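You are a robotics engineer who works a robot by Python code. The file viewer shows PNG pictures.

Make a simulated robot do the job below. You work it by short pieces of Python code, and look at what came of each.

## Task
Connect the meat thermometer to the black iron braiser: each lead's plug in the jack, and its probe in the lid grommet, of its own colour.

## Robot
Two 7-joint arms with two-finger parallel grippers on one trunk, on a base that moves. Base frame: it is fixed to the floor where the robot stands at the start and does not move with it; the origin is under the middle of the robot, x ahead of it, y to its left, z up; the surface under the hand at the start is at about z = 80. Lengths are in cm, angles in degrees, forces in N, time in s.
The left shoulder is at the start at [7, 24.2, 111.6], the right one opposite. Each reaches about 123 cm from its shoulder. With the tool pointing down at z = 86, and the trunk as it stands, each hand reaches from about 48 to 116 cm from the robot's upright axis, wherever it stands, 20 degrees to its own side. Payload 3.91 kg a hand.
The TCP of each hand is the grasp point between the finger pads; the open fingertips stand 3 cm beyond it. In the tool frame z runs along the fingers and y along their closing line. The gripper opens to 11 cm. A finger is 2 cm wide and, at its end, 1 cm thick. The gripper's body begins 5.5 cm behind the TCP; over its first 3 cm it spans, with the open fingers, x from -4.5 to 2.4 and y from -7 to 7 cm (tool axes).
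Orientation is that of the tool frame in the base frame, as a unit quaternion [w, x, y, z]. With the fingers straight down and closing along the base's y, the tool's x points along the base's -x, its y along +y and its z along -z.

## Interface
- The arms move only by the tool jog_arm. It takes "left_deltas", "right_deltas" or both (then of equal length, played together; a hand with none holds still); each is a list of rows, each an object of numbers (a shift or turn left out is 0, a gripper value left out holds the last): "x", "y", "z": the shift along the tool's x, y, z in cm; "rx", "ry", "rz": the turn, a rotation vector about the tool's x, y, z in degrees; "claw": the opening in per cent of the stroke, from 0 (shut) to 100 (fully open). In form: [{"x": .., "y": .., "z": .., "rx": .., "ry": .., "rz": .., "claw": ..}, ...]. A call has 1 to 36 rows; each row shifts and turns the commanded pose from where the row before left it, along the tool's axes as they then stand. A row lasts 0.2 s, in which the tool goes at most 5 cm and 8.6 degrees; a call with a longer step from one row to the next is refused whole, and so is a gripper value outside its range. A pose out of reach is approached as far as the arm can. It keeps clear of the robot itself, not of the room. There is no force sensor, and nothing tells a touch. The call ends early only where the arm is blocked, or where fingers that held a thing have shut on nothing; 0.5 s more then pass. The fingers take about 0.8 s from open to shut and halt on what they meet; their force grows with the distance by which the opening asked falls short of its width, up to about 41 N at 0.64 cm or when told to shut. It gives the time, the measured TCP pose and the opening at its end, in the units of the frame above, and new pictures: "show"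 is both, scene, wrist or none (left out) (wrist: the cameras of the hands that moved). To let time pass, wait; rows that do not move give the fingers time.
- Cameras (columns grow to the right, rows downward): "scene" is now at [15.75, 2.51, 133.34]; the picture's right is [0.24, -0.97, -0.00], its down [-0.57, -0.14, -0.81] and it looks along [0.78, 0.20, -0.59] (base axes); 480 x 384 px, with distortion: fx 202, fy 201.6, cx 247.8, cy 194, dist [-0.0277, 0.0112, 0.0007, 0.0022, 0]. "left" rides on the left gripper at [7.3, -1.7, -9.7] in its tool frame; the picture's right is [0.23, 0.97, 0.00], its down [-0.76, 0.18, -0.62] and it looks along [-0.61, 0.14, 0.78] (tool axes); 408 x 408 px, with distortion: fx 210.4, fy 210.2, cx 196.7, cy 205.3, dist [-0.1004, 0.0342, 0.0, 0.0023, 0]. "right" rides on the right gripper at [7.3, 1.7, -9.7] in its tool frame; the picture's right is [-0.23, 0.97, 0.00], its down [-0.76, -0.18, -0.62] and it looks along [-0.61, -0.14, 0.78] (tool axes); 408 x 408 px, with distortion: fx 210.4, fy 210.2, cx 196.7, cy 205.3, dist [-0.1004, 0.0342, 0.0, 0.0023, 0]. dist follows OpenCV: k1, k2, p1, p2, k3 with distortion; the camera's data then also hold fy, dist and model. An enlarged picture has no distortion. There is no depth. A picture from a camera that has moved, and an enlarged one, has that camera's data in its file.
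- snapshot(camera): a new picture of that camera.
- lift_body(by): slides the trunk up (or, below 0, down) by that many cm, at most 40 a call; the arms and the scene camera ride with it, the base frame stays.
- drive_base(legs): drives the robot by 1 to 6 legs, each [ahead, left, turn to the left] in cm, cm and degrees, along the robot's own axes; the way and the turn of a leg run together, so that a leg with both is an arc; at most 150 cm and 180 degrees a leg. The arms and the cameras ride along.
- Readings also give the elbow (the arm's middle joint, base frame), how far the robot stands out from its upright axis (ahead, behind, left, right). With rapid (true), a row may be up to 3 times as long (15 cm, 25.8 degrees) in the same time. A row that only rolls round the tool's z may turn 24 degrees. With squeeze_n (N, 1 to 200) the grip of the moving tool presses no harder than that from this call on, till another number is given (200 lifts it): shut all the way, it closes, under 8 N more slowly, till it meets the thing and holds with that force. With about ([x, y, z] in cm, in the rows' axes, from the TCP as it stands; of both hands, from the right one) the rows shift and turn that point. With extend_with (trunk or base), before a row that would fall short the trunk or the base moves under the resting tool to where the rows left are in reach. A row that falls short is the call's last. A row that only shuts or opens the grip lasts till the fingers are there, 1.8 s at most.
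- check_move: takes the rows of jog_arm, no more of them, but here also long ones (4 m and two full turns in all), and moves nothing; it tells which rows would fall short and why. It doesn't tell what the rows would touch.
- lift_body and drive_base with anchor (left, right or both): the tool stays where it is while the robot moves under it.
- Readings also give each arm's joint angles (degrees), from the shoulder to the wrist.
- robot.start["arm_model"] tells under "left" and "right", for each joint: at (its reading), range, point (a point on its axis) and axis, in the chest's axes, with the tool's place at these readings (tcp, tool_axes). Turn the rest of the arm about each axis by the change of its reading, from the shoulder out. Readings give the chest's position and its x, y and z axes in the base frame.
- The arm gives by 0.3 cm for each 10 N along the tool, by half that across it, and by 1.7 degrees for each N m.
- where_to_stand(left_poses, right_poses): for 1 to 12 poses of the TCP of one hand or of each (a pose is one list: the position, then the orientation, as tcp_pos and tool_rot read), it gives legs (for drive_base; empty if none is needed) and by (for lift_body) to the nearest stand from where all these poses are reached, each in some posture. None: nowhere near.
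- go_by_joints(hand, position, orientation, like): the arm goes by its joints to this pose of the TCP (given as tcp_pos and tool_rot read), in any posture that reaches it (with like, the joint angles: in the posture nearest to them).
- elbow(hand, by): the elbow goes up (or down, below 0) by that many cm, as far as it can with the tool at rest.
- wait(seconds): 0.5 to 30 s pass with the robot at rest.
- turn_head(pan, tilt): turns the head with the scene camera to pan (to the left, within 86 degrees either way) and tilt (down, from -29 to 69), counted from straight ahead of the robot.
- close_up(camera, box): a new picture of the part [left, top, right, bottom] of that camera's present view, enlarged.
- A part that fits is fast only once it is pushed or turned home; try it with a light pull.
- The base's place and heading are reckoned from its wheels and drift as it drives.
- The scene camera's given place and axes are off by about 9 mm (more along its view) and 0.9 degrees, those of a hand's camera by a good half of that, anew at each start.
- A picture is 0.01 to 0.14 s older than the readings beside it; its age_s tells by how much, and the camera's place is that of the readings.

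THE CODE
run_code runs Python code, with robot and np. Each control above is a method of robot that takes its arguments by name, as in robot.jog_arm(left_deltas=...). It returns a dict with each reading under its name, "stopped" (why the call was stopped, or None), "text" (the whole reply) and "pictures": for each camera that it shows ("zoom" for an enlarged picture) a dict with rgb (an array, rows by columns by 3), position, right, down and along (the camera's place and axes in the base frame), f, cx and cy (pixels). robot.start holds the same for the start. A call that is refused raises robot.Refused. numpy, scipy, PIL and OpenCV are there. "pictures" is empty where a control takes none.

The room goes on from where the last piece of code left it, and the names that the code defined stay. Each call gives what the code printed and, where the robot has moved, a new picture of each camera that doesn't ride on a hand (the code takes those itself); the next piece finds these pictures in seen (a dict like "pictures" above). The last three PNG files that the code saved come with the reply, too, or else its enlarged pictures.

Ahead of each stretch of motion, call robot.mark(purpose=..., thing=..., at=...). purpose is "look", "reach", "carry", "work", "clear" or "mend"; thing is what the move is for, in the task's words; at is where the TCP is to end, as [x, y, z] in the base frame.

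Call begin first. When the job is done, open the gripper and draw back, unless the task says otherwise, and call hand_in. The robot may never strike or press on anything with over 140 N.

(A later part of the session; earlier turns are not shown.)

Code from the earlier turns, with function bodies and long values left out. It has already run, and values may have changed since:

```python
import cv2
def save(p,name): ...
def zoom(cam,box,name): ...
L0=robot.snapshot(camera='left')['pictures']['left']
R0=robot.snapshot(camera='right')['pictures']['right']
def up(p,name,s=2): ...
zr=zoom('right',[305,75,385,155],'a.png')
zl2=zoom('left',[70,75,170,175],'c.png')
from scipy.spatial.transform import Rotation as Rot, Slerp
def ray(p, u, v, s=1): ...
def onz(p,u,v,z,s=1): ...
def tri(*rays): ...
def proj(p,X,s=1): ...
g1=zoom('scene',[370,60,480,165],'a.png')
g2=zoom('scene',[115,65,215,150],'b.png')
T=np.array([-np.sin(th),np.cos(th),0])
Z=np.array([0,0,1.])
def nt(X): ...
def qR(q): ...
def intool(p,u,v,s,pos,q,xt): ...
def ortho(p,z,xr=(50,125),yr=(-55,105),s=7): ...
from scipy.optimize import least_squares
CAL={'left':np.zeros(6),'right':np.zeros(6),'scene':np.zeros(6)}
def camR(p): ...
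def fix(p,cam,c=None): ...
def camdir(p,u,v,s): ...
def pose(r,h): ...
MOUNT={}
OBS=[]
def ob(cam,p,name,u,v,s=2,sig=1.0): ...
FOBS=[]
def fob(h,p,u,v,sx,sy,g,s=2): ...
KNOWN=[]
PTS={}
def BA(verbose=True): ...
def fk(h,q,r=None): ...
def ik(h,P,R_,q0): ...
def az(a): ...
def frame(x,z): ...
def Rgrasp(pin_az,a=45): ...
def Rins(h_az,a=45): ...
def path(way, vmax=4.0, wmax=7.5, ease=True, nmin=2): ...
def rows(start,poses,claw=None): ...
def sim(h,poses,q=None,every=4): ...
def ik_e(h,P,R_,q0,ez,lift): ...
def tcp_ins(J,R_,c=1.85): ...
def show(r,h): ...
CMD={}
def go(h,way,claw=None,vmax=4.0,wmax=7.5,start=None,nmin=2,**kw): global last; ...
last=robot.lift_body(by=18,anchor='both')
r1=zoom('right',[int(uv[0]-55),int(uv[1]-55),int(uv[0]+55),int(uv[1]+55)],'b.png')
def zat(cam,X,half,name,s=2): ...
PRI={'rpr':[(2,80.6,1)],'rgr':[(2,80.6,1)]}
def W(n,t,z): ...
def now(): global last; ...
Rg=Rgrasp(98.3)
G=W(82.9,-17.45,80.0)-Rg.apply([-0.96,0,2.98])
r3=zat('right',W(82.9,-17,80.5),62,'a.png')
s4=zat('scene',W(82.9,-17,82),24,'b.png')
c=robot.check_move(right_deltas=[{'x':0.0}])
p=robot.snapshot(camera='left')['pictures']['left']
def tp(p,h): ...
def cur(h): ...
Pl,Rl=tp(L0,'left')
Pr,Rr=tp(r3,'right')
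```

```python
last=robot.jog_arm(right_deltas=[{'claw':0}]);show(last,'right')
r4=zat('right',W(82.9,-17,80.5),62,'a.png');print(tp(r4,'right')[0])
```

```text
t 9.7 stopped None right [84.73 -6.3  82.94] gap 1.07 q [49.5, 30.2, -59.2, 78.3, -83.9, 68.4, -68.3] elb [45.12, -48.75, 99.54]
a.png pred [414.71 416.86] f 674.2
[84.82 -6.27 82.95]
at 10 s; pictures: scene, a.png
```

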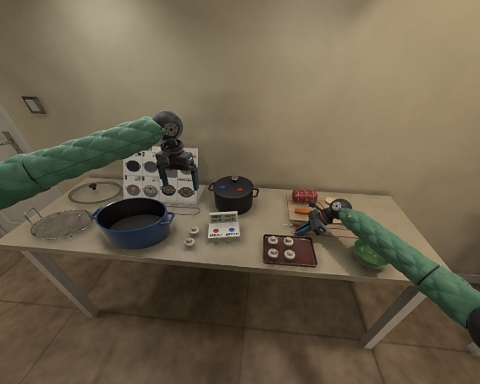

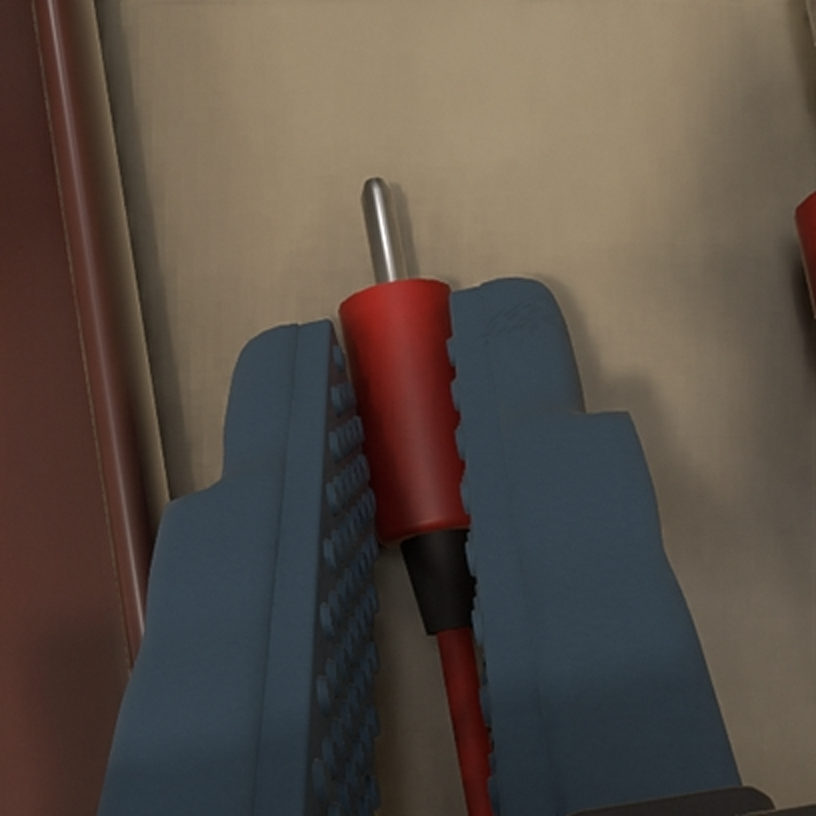

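```python
def tray_(p,h,u,v,s=2):
    o,d=ray(fix(p,h),u,v,s);P,R_=tp(p,h);return R_.inv().apply(o-P),R_.inv().apply(d)
def on_plane(od,nrm,val): o,d=od;return o+d*(val-o@nrm)/(d@nrm)
AX=np.array([1,0,1])/2**.5;UP=np.array([1,0,-1])/2**.5
for uv in ((374,178),(453,630)):
    od=tray_(r4,'right',*uv);a=on_plane(od,UP,np.array([-.96,0,2.98])@UP+0.55);b=on_plane(od,np.array([0,1,0]),0);print(a,a@AX,b,b@UP,a@UP)
TIP=on_plane(tray_(r4,'right',374,178),UP,np.array([-.96,0,2.98])@UP+0.55)
def at_tip(X,R_,tip=None): return (np.array(X)-R_.apply(TIP if tip is None else tip),R_)
Ri=Rins(60);sl=Slerp([0,1],Rot.concatenate([Rg,Ri]));print(np.degrees((Rg.inv()*Ri).as_rotvec()))
way=[(G+Z*3.5+T*0.5,Rg),at_tip(W(82.5,-8,89.5),sl(.2)),at_tip(W(83,3,91),sl(.55)),at_tip(W(81.5,14,90.5),sl(.9)),at_tip(PTS['rj']+Z*3,Ri)]
ps=path([(G,Rg)]+way);sim('right',ps,every=3)
print(robot.check_move(right_deltas=rows((G,Rg),ps+[at_tip(PTS['rj']-Z*1.6,Ri)]))['text'])
```

```text
[ 1.62 -0.01  4.78] 4.526879875230428 [1.67 0.   4.63] -2.0933933121704515 -2.236000717874994
[-1.93  0.01  1.24] -0.4869137690325451 [-1.96  0.    1.28] -2.295201705921452 -2.236000717874994
[   0.    -36.53 -148.76]
0 [84.76 -6.12 84.33] [ 50.  30. -59.  77. -84.  69. -68.] err 0.00 elb [ 46. -48. 100.] wr [ 87. -19.  98.]
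3 [84.36 -2.77 90.51] [ 54.  29. -61.  82. -88.  71. -75.] err 0.00 elb [ 48. -48. 103.] wr [ 86. -15. 105.]
6 [83.83  2.21 93.07] [ 58.  26. -64.  85. -94.  70. -87.] err 0.00 elb [ 50. -45. 104.] wr [ 85.  -9. 108.]
9 [83.34  7.21 94.52] [  60.   24.  -67.   87. -100.   69. -101.] err 0.00 elb [ 52. -43. 106.] wr [ 83.  -3. 110.]
12 [82.67 12.21 95.17] [  62.   21.  -71.   88. -107.   65. -114.] err 0.00 elb [ 54. -40. 107.] wr [ 80.   2. 111.]
15 [81.55 16.66 95.17] [  64.   18.  -75.   90. -114.   61. -127.] err 0.00 elb [ 55. -38. 107.] wr [ 78.   7. 111.]
18 [79.56 21.09 95.15] [  66.   16.  -79.   92. -121.   56. -140.] err 0.00 elb [ 56. -36. 108.] wr [ 74.  11. 110.]
21 [75.19 26.92 93.24] [  66.   13.  -85.   94. -131.   50. -149.] err 0.00 elb [ 56. -33. 108.] wr [ 69.  16. 107.]
23 [72.74 29.04 91.13] [  65.   12.  -87.   94. -136.   48. -150.] err 0.00 elb [ 56. -32. 107.] wr [ 66.  17. 105.]
every row is in reach
at 10 s; pictures: scene
```

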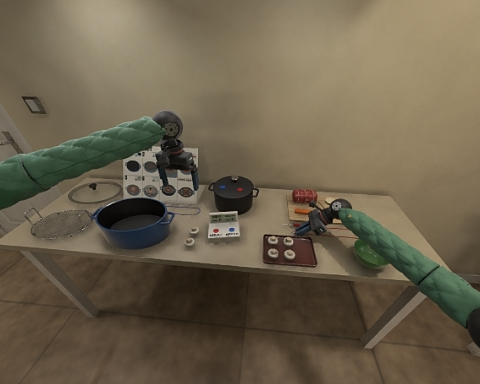

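```python
robot.mark(purpose='carry',thing='red plug',at=[float(x) for x in way[-1][0]])
r=go('right',way[:4],start=(G,Rg))
R2=robot.snapshot(camera='right')['pictures']['right'];up(R2,'a.png')
s5=zat('scene',W(83,-5,85),70,'b.png')
```

```text
t 14.6 stopped None right [77.72 24.14 95.11] gap 1.07 q [66.1, 15.5, -81.5, 94.5, -126.3, 53.3, -145.1] elb [55.97, -35.1, 108.43]
 rows 22 err [-0.16  0.05 -0.01] [-0.08 -0.1   0.43]
b.png pred [481.18 383.27] f 548.5
at 15 s; pictures: scene, a.png, b.png
```

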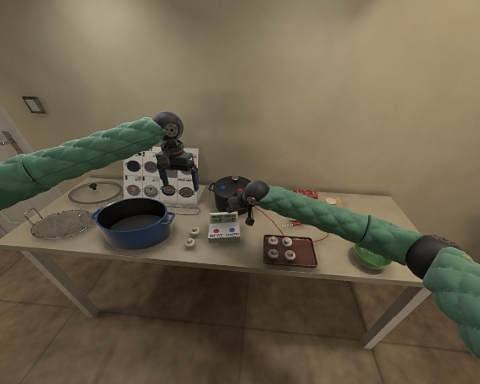

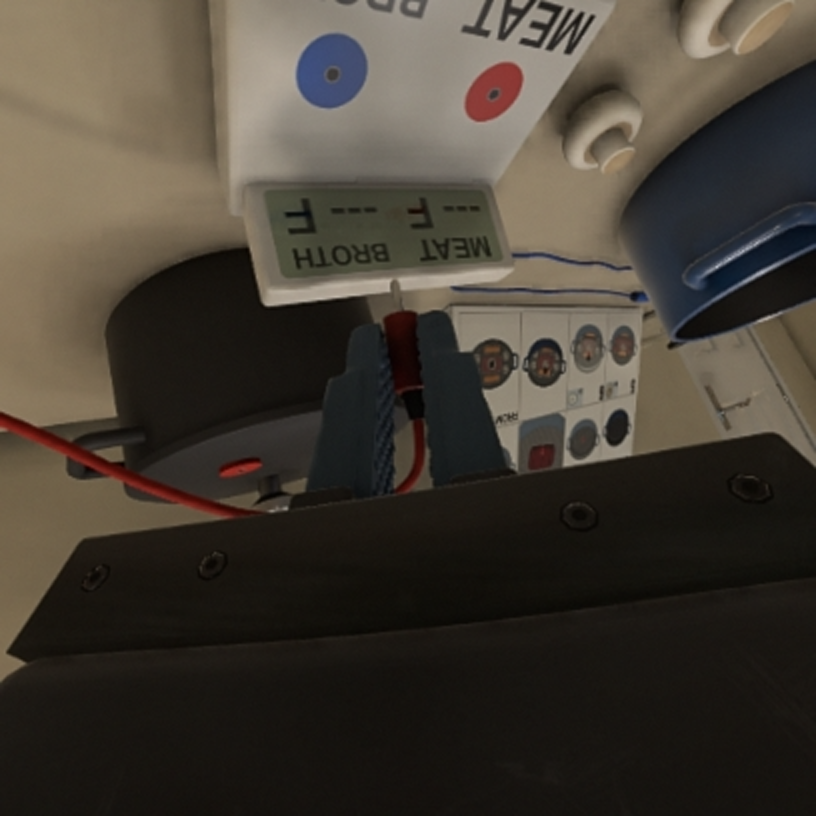

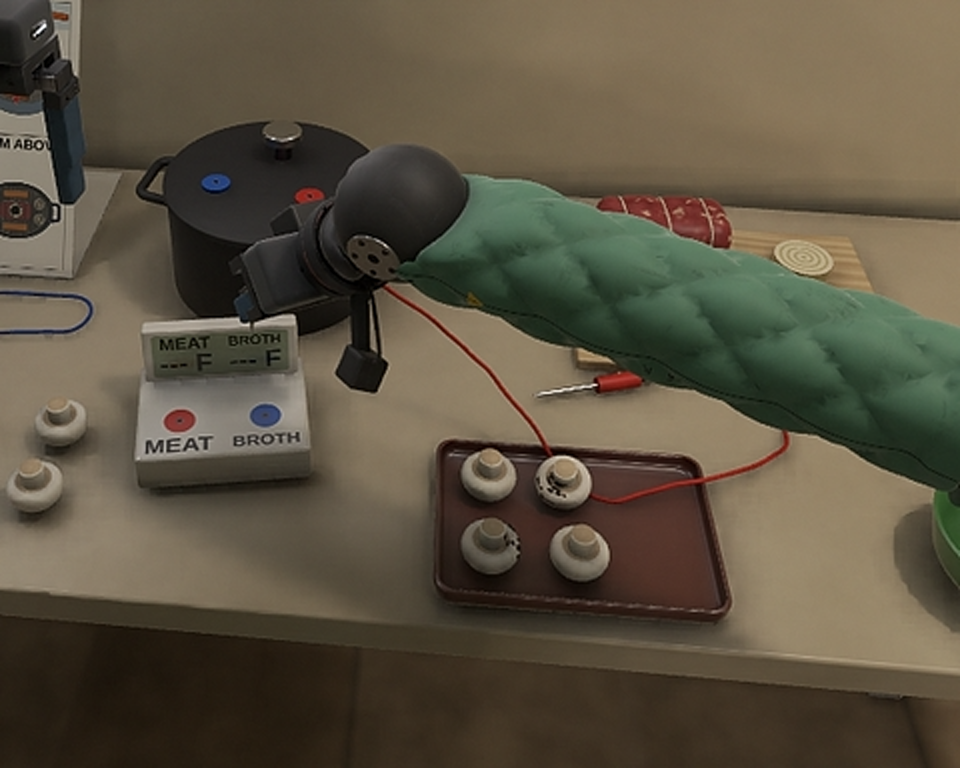

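```python
s6=zat('scene',W(82.9,-17,82),24,'a.png')
r5=zat('right',PTS['rj']*.5+PTS['bj']*.5,66,'b.png')
r6=zoom('right',[170,130,238,198],'c.png');up(r6,'c.png')
```

```text
a.png pred [484.02 395.43] f 1605.9
b.png pred [412.92 271.15] f 583.3
at 15 s; pictures: a.png, b.png, c.png
```

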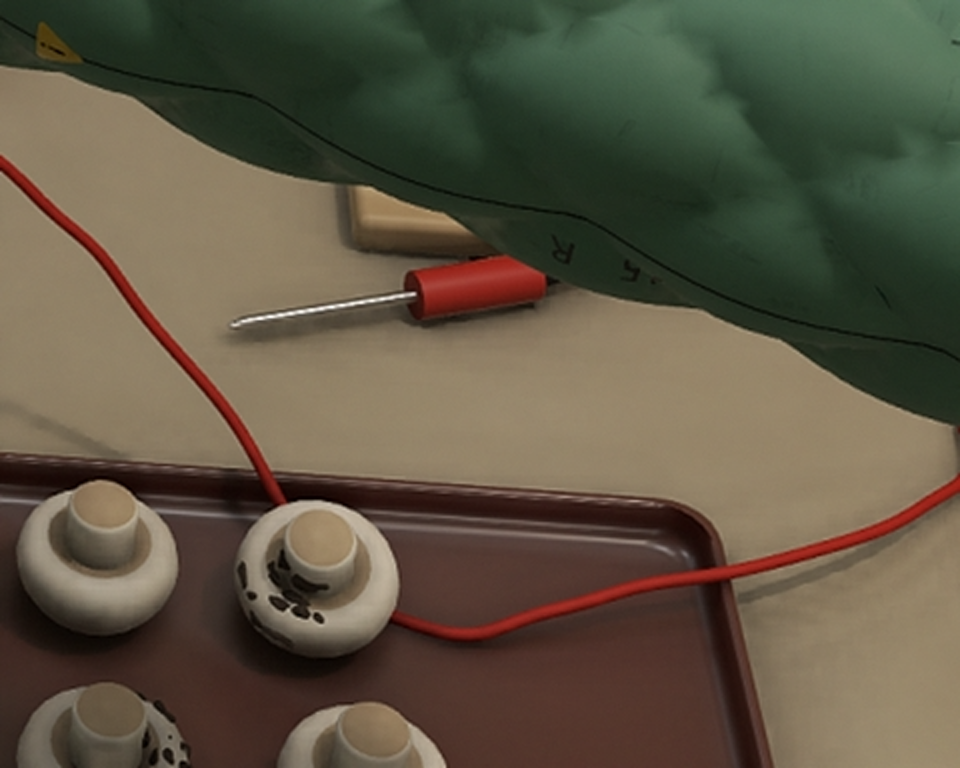

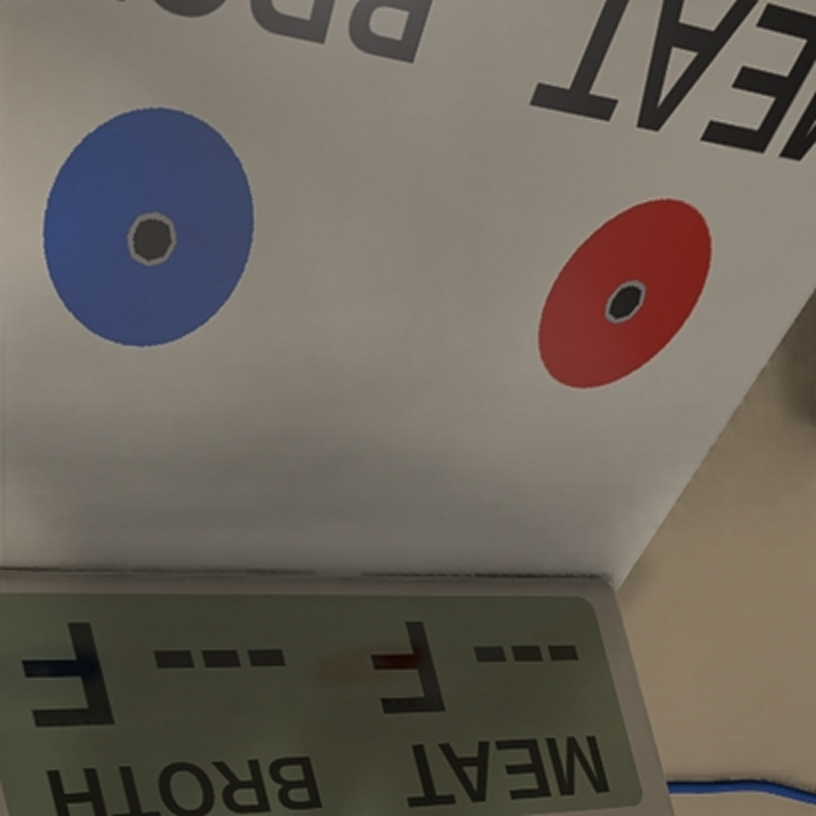

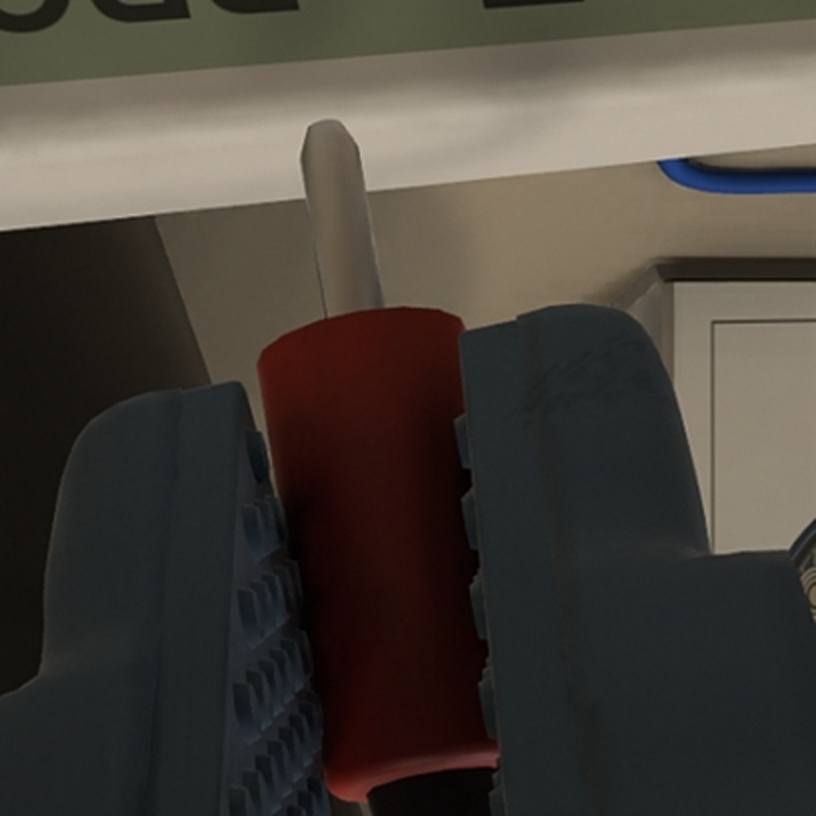

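```python
import inspect
def BA(verbose=True,only=None):
    names=sorted({o[2] for o in OBS});cams=['left','right','scene']
    keys=sorted({(o[0],)+tuple(np.round(o[1]['position'],2)) for o in OBS});
    for n in names:
        if n not in PTS:
            o=[o for o in OBS if o[2]==n][0];d=camR(o[1])@o[3];z=[a[1] for a in PRI.get(n,[]) if a[0]==2];z=z[0] if z else 85
            PTS[n]=o[1]['position']+d*min(150,abs((z-o[1]['position'][2])/d[2]))
    x0=np.concatenate([CAL[c] for c in cams]+[[1,3,0]]+[PTS[n] for n in names]+[np.zeros(6*len(keys))]);k0=21+3*len(names)
    pre=[(cams.index(c),camR(p),np.array(p['position']),names.index(n),d,s,keys.index((c,)+tuple(np.round(p['position'],2)))) for c,p,n,d,s in OBS]
    def res(x):
        r=[];C=x[:18].reshape(3,6);RC=Rot.from_rotvec(np.radians(C[:,3:])).as_matrix();w,zt,dg=x[18:21];X=x[21:k0].reshape(-1,3);E=x[k0:].reshape(-1,6)
        RE=Rot.from_rotvec(np.radians(E[:,3:])).as_matrix()
        for ci,M,o,ni,d,s,ki in pre:
            v=RC[ci].T@(RE[ki].T@(M.T@(X[ni]-o)-E[ki,:3])-C[ci,:3]);r+=list((v/np.linalg.norm(v)-d)/s)
        for h,d,sx,sy,g in FOBS:
            ci=cams.index(h);v=RC[ci].T@(MOUNT[h][1].T@(np.array([sx*w,sy*(g+dg),zt])-MOUNT[h][0])-C[ci,:3]);r+=list((v/np.linalg.norm(v)-d)/0.001)
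        for c,p,d,W_,s in KNOWN:
            ci=cams.index(c);v=RC[ci].T@(camR(p).T@(W_-p['position'])-C[ci,:3]);r+=list((v/np.linalg.norm(v)-d)/s)
        r+=list(C[0]/0.35)+list(C[1]/0.35)+list(C[2]/0.7)+[(w-1)/0.08,(zt-3)/0.05,(dg-0.08)/0.05]
        r+=list((E/np.array([.07,.07,.07,.1,.1,.1])).ravel())
        for n,L in PRI.items():
            if n in names:
                for ax,val,s in L: r.append((X[names.index(n),ax]-val)/s)
        return np.array(r)
    so=least_squares(res,x0);x=so.x;sd=np.sqrt(np.diag(np.linalg.pinv(so.jac.T@so.jac)))
    for i,c in enumerate(cams): CAL[c]=x[6*i:6*i+6]
    for i,n in enumerate(names): PTS[n]=x[21+3*i:24+3*i]
    if verbose:
        print('cost',round(so.cost,1),'finger',x[18:21])
        for i,c in enumerate(cams): print(c,CAL[c],sd[6*i:6*i+6])
        for i,n in enumerate(names):
            if only is None or n in only: print(n,PTS[n],sd[21+3*i:24+3*i],'nt',nt(PTS[n]))
        e=np.linalg.norm(so.fun[:3*(len(OBS)+len(FOBS)+len(KNOWN))].reshape(-1,3),axis=1);print('max res',e.max().round(1),e.argmax(),len(OBS))
ob('right',r5,'bj',152,239);ob('right',r5,'rj',625,301)
BA(only=['rj','bj','rgt','rgr'])
TIP=on_plane(tray_(r6,'right',326,121),UP,np.array([-.96,0,2.98])@UP+0.55);print(TIP,on_plane(tray_(r6,'right',326,121),np.array([0,1,0]),0))
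r=go('right',[at_tip(PTS['rj']+Z*3.5-az(100)*1,Ri),at_tip(PTS['rj']+Z*1.0,Ri)],vmax=3)
r7=zoom('right',[160,105,240,185],'a.png');up(r7,'a.png')
l1=zat('left',PTS['rj']+Z,34,'b.png')
s7=zat('scene',W(80,2,85),50,'c.png')
print(proj(fix(r7,'right'),PTS['rj'],2))
```

```text
cost 11.5 finger [0.96 2.99 0.07]
left [-0.02  0.29 -0.36 -0.21  0.15 -0.1 ] [0.07 0.07 0.05 0.21 0.22 0.09]
right [-0.36  0.27  0.36  0.16 -0.04 -0.01] [0.04 0.06 0.05 0.19 0.14 0.07]
scene [-0.28  0.89  0.86 -0.07  0.83 -0.24] [0.32 0.19 0.12 0.14 0.22 0.09]
bj [76.22 24.36 83.57] [0.1  0.09 0.15] nt [79.01 12.69 83.57]
rgr [84.77 -6.9  80.61] [0.05 0.06 0.13] nt [ 82.79 -19.5   80.61]
rgt [84.04 -1.94 80.61] [0.05 0.07 0.12] nt [ 82.8  -14.49  80.61]
rj [73.89 30.96 83.59] [0.09 0.1  0.13] nt [77.69 19.56 83.59]
max res 1.0 50 35
[1.62 0.02 4.78] [1.53 0.   5.01]
t 16.8 stopped None right [72.81 28.98 89.06] gap 1.07 q [63.5, 12.2, -87.5, 94.8, -137.4, 47.8, -149.6] elb [55.22, -32.04, 105.79]
 rows 6 err [ 0.02 -0.03 -0.06] [-0.05  0.14  0.16]
b.png pred [419.89 429.15] f 1161.7
c.png pred [484.36 388.  ] f 769.8
[[360.33 244.21]]
at 17 s; pictures: scene, a.png, b.png, c.png
```

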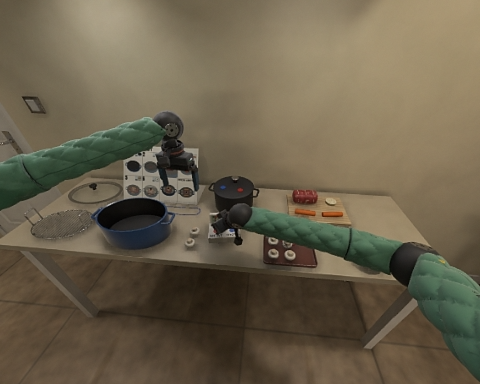

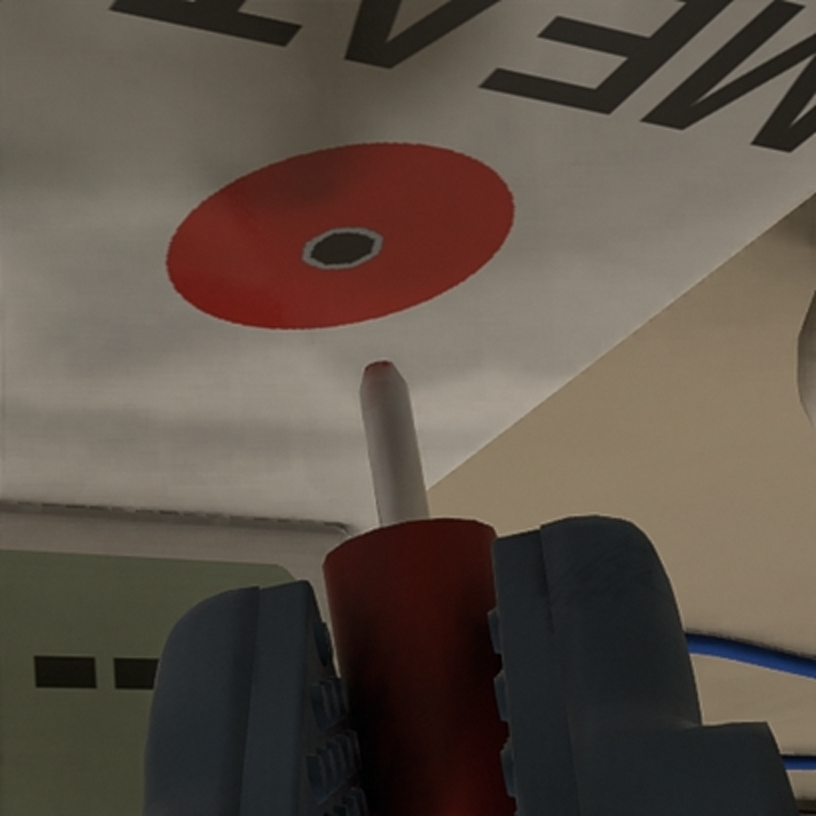

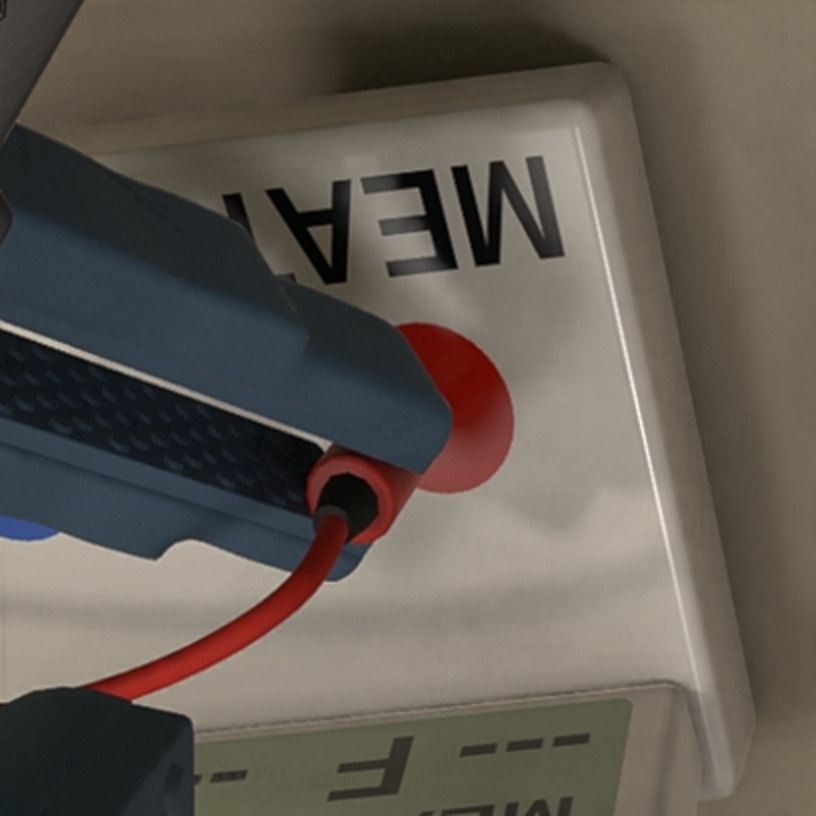

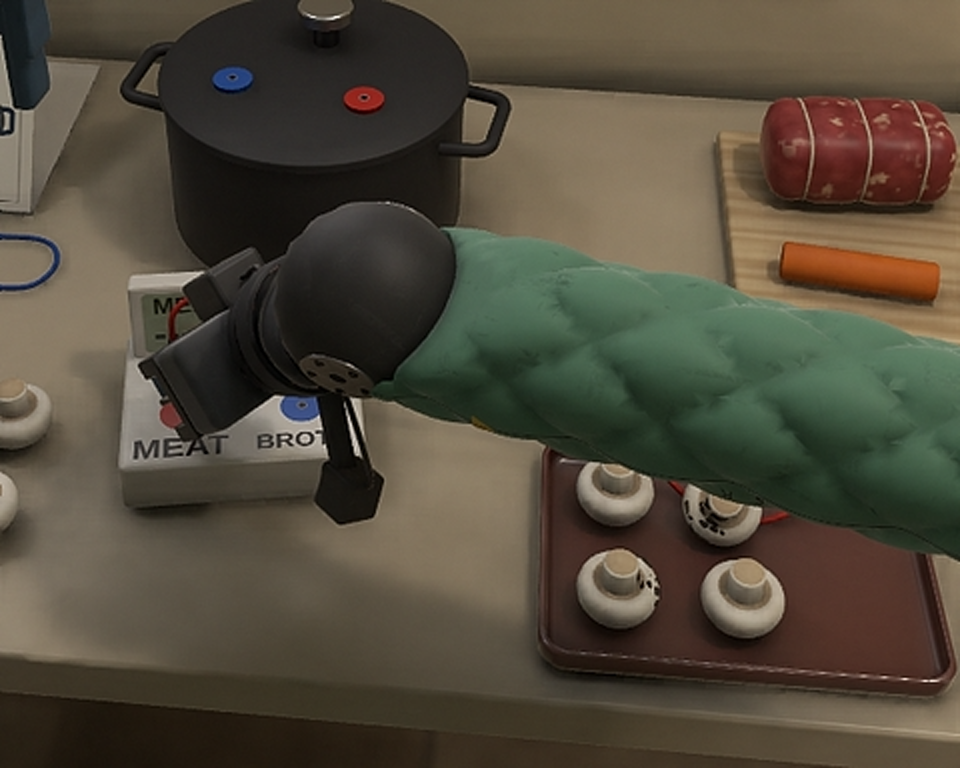

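```python
def disc(p,cam,z,col,seed):
    im=cv2.resize(np.asarray(p['rgb']).astype(np.float32),None,fx=2,fy=2,interpolation=cv2.INTER_CUBIC)
    sc=(im[...,0]-im[...,1])/(im.sum(2)+1) if col=='r' else (im[...,2]-im[...,0])/(im.sum(2)+1)
    m=(sc>sc[seed[1],seed[0]]*0.45).astype(np.uint8);n,lab=cv2.connectedComponents(m);m=(lab==lab[seed[1],seed[0]]).astype(np.uint8)
    c=max(cv2.findContours(m,cv2.RETR_EXTERNAL,cv2.CHAIN_APPROX_NONE)[0],key=len)[:,0][::3]
    q=fix(p,cam);X=np.array([onz(q,u,v,z,2) for u,v in c]);return cv2.fitEllipse((X[:,:2]).astype(np.float32))
zj=PTS['rj'][2]
print(disc(r5,'right',zj,'r',(660,240)),disc(r5,'right',zj,'b',(150,160)),disc(zl2,'left',zj,'b',(283,420)),disc(r7,'right',zj,'r',(440,200)),sep='\n')
Pr,Rr=tp(r7,'right');J=onz(fix(r7,'right'),343,248,zj,2)
tipw=Pr+Rr.apply(on_plane(tray_(r7,'right',377,364),UP,np.array([-.96,0,2.98])@UP+0.55));d=J-tipw
print('J',J,'tip',tipw,'along',d@az(60),'lat',d@az(150),'dz',d[2],'axis',Rr.apply(AX))
q=fix(l1,'left');print('left view top',onz(q,351,498,tipw[2]+4.0,2),onz(q,332,523,tipw[2]+5.0,2),'jack',onz(fix(zl2,'left'),574,355,zj,2))
print('M corner',onz(q,565,257,zj,2),onz(fix(zl2,'left'),665,251,zj,2))
```

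```text
((73.8989028930664, 30.914596557617188), (2.4938466548919678, 2.5241196155548096), 107.87137603759766)
((76.20967102050781, 24.300268173217773), (2.496903896331787, 2.524251699447632), 117.97164154052734)
((76.21157836914062, 24.3311710357666), (2.450573205947876, 2.474283218383789), 134.5233612060547)
((73.96244049072266, 30.821636199951172), (2.489314317703247, 2.517061233520508), 94.1562271118164)
J [74.   30.89 83.59] tip [73.85 30.86 84.55] along 0.10264980450240485 lat -0.10793287871407564 dz -0.961031840930346 axis [-0. -0. -1.]
left view top [73.73 30.88 88.55] [73.76 30.87 89.55] jack [73.88 30.93 83.59]
M corner [71.2  32.75 83.59] [71.18 32.77 83.59]
at 17 s; pictures: none, as the robot has not moved
```

```python
def rel(h,ds,**kw):
    P,R_=CMD[h];return go(h,[(P+np.array(d,float),R_) for d in ds],**kw)
robot.mark(purpose='work',thing='red plug',at=[float(x) for x in CMD['right'][0]+[.15,.04,-2.6]])
r=rel('right',[(.15,.04,-.5),(.15,.04,-1.6)],vmax=0.5)
r8=zoom('right',[160,105,240,185],'a.png');up(r8,'a.png');print(tp(r8,'right')[0])
```

```text
t 18.4 stopped None right [72.97 29.07 87.64] gap 1.07 q [62.6, 12.0, -87.9, 93.7, -138.4, 46.5, -149.7] elb [54.74, -31.8, 104.95]
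 rows 6 err [0.03 0.02 0.12] [ 0.28 -0.02  0.3 ]
[72.87 29.01 87.6 ]
at 18 s; pictures: scene, a.png
```

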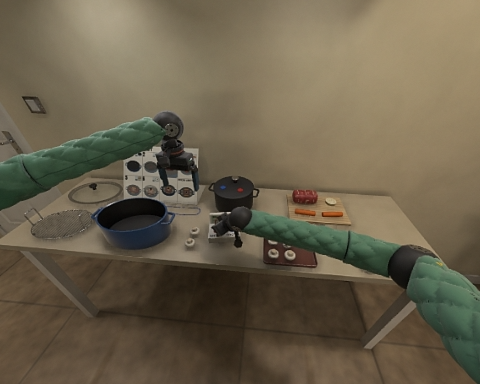

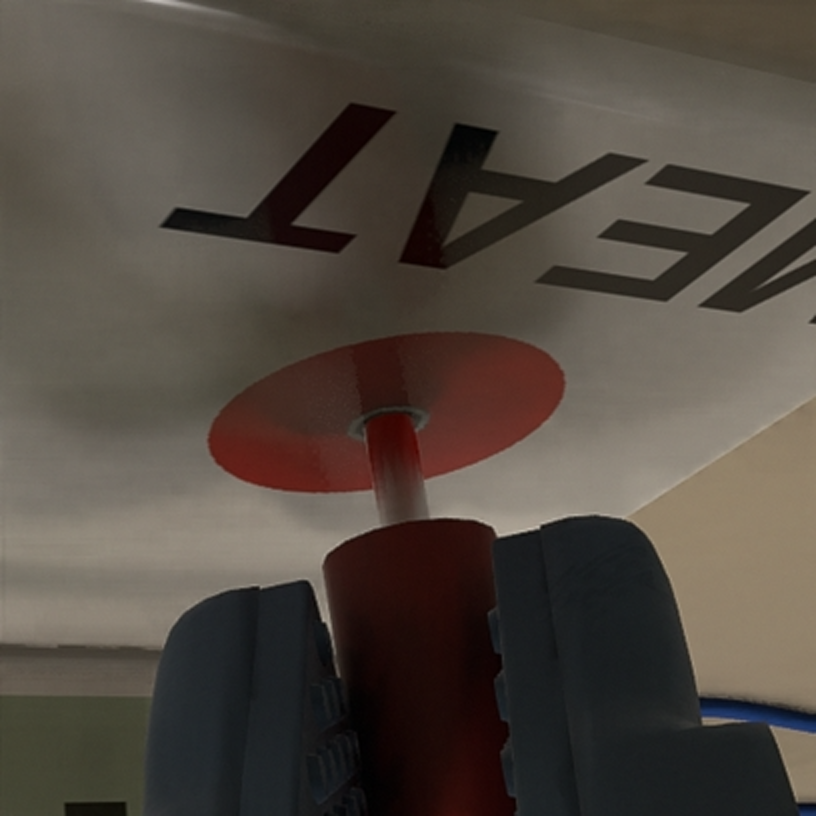

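```python
r=rel('right',[(0,0,-1.25)],vmax=0.5)
r9=zoom('right',[160,105,240,185],'a.png');up(r9,'a.png');print(tp(r9,'right')[0])
```

```text
t 19.8 stopped None right [72.81 28.97 86.64] gap 1.07 q [61.6, 12.0, -87.7, 93.1, -139.2, 45.9, -150.1] elb [54.44, -32.1, 104.16]
 rows 5 err [-0.13 -0.08  0.37] [ 0.42 -0.3   0.01]
[72.86 28.96 86.59]
at 20 s; pictures: scene, a.png
```

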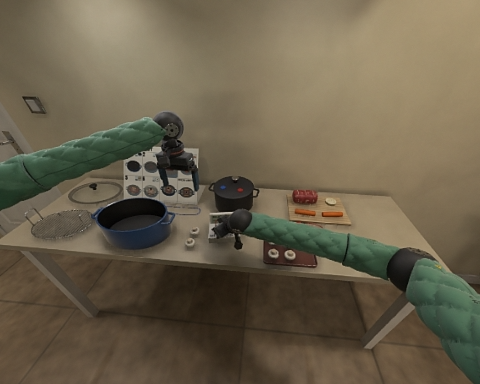

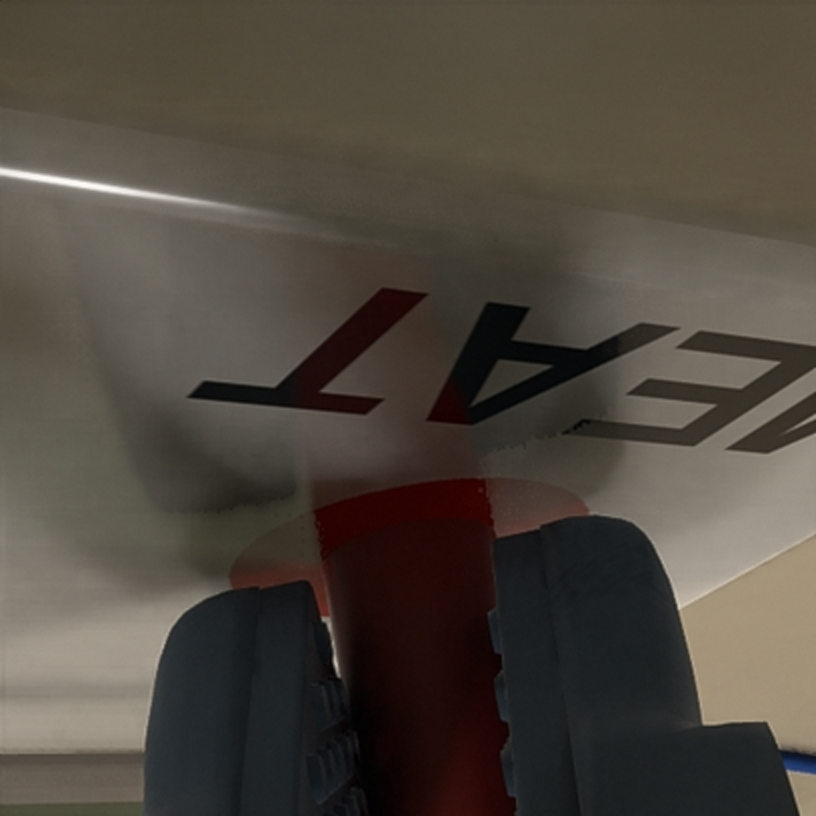

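```python
r=rel('right',[(0,0,0.25)],vmax=0.15,claw=0,squeeze_n=1.5)
r=rel('right',[(0,0,0.45)],vmax=0.4)
r10=zoom('right',[160,105,240,185],'a.png');up(r10,'a.png');print(tp(r10,'right')[0])
s8=zat('scene',W(78,16,83),24,'b.png')
```

```text
t 20.7 stopped None right [72.78 28.96 86.61] gap 1.16 q [61.6, 12.0, -87.7, 93.2, -139.3, 46.1, -149.9] elb [54.44, -32.1, 104.16]
 rows 4 err [-0.16 -0.09  0.09] [ 0.35 -0.17 -0.02]
t 21.7 stopped None right [72.83 29.02 86.73] gap 1.16 q [62.1, 11.9, -87.8, 93.4, -138.6, 47.0, -149.9] elb [54.63, -31.91, 104.49]
 rows 3 err [-0.11 -0.03 -0.24] [-0.22  0.21  0.09]
[72.73 29.03 86.82]
b.png pred [485.44 394.29] f 1603.0
at 22 s; pictures: scene, a.png, b.png
```

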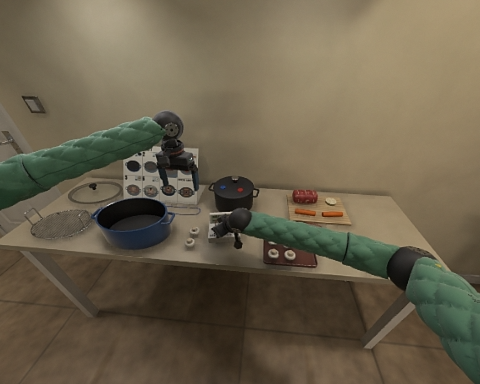

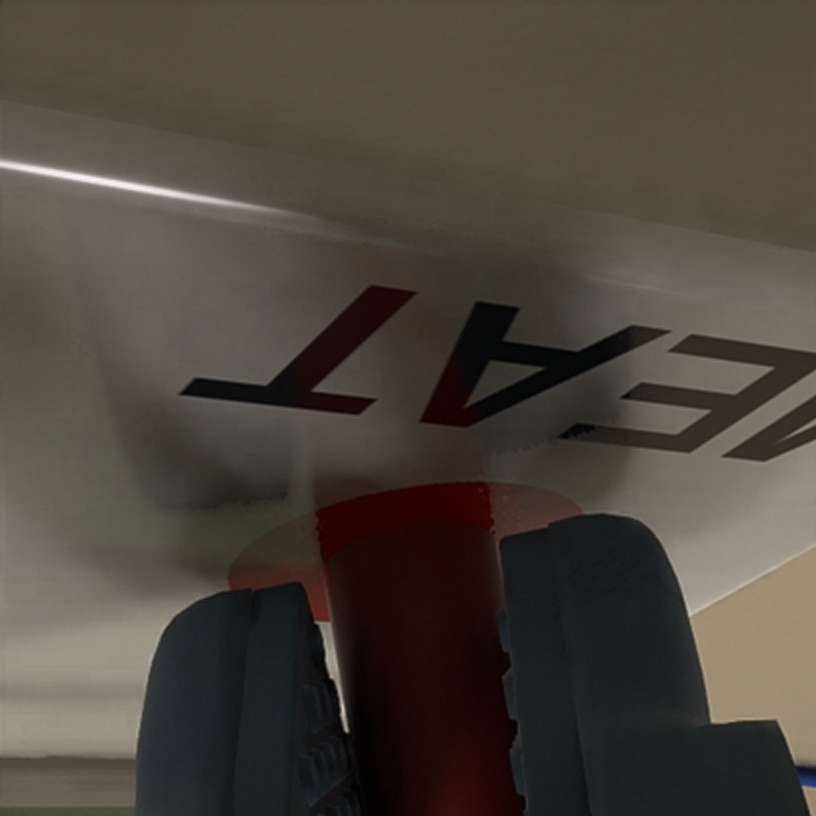

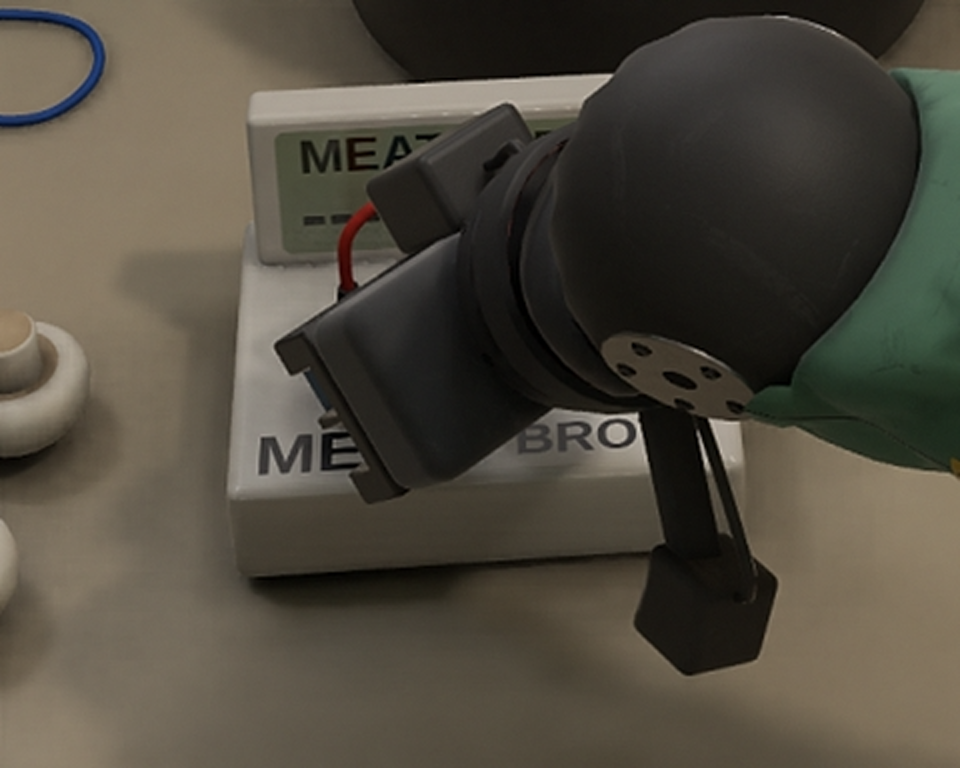

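```python
q=fix(s6,'scene');a=onz(q,229,326,80.7,2);b=onz(q,547,281,80.7,2);paz=np.degrees(np.arctan2(*(a-b)[[1,0]]));print(nt(a),nt(b),paz)
P,R_=CMD['right']
robot.mark(purpose='clear',thing='red plug',at=[float(x) for x in P-az(60)*5+Z*3])
r=rel('right',[(0,0,-0.3)],vmax=0.3,claw=(10,28),squeeze_n=200)
P,R_=CMD['right']
Rg2=Rgrasp(paz);C=b+az(paz)*1.6;C[2]=80;G2=C-Rg2.apply([-.96,0,2.98])
sl=Slerp([0,1],Rot.concatenate([R_,Rg2]))
r=go('right',[(P-az(60)*3+Z*1.2,R_),(P-az(60)*5.5+Z*6,R_)],vmax=3)
robot.mark(purpose='reach',thing='red probe',at=[float(x) for x in G2])
way=[(W(74,12,100),sl(.15)),(W(81,-4,101),sl(.6)),(G2+Z*11,Rg2)]
sim('right',path([CMD['right']]+way))
l2=zat('left',PTS['bj']+Z*3,70,'b.png')
R3=robot.snapshot(camera='right')['pictures']['right'];up(R3,'a.png')
```

```text
[86.27 -9.99 80.7 ] [ 89.19 -19.79  80.7 ] 115.16277213534643
t 23.0 stopped None right [72.75 29.06 86.69] gap 3.06 q [61.9, 11.8, -87.9, 93.2, -139.1, 46.7, -149.8] elb [54.37, -31.92, 104.38]
 rows 3 err [-0.19  0.01  0.02] [-0.33 -0.02  0.04]
t 24.4 stopped None right [69.95 24.28 92.61] gap 3.06 q [64.1, 17.6, -86.2, 103.7, -137.8, 51.6, -147.6] elb [54.31, -36.95, 106.7]
 rows 5 err [-0.24 -0.01 -0.06] [-0.33 -0.02  0.04]
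0 [70.3  24.2  93.97] [  65.   17.  -85.  102. -135.   52. -147.] err 0.00 elb [ 55. -36. 107.] wr [ 64.  13. 108.]
4 [ 72.28  21.66 100.31] [  67.   17.  -78.  101. -121.   65. -130.] err 0.00 elb [ 56. -36. 110.] wr [ 68.  12. 116.]
8 [ 76.54  14.73 100.88] [  66.   20.  -71.   96. -107.   73. -117.] err 0.00 elb [ 55. -39. 109.] wr [ 75.   6. 118.]
12 [ 81.52   6.94 100.92] [  65.   23.  -66.   88.  -94.   79. -104.] err 0.00 elb [ 54. -42. 109.] wr [ 83.  -2. 117.]
16 [86.76 -0.39 97.83] [ 63.  24. -62.  75. -83.  84. -91.] err 0.00 elb [ 53. -43. 108.] wr [ 91. -11. 113.]
20 [91.07 -6.08 93.79] [ 62.  23. -60.  63. -76.  87. -83.] err 0.00 elb [ 53. -42. 107.] wr [ 97. -18. 107.]
b.png pred [429.52 427.34] f 554.1
at 24 s; pictures: scene, b.png, a.png
```

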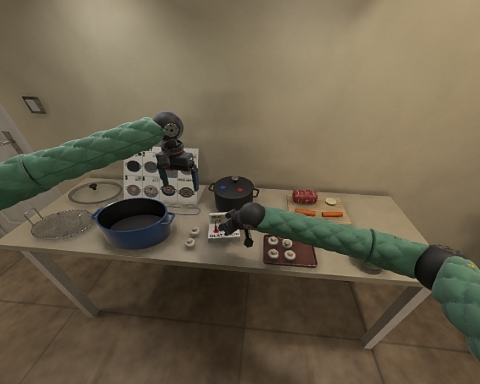

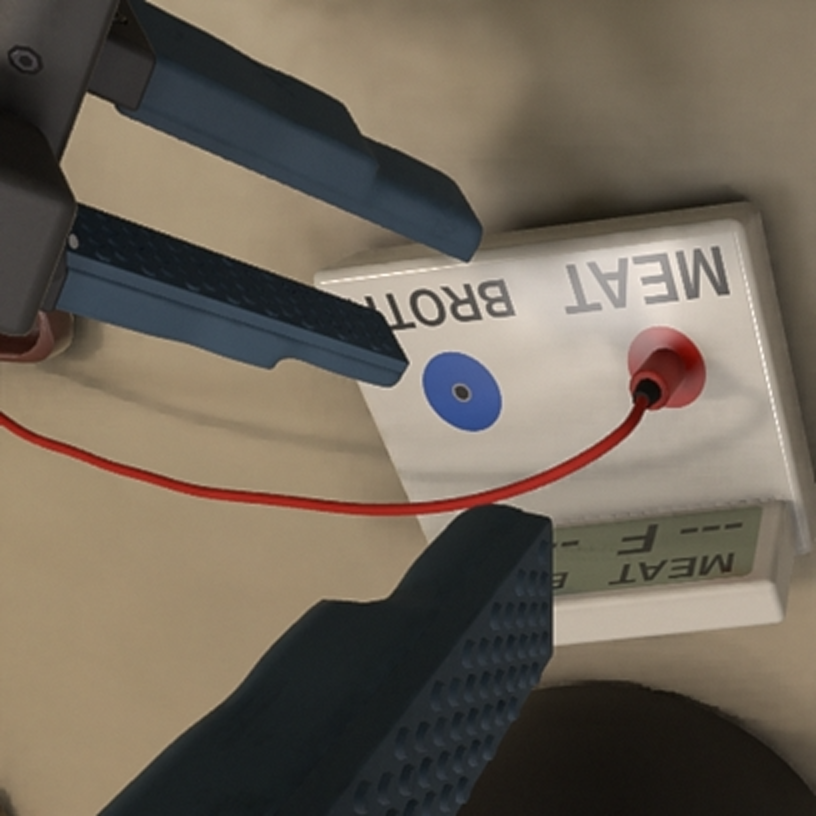

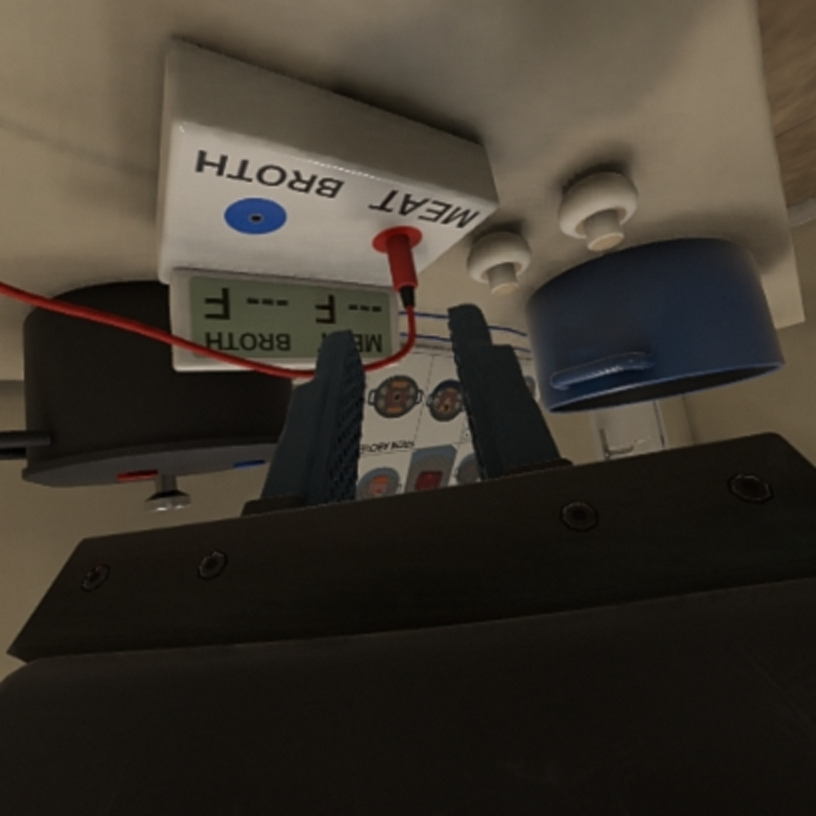

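```python
r11=zoom('right',[50,195,140,285],'a.png');up(r11,'a.png')
r12=zoom('right',[250,100,400,250],'b.png');up(r12,'b.png')
r=go('right',way)
R4=robot.snapshot(camera='right')['pictures']['right'];up(R4,'c.png')
```

```text
t 29.1 stopped None right [90.95 -5.84 93.59] gap 3.06 q [61.4, 24.2, -60.6, 65.7, -76.1, 86.1, -82.1] elb [52.47, -43.64, 106.94]
 rows 21 err [-0.12  0.24 -0.2 ] [0.06 0.02 0.21]
at 29 s; pictures: scene, a.png, b.png, c.png
```

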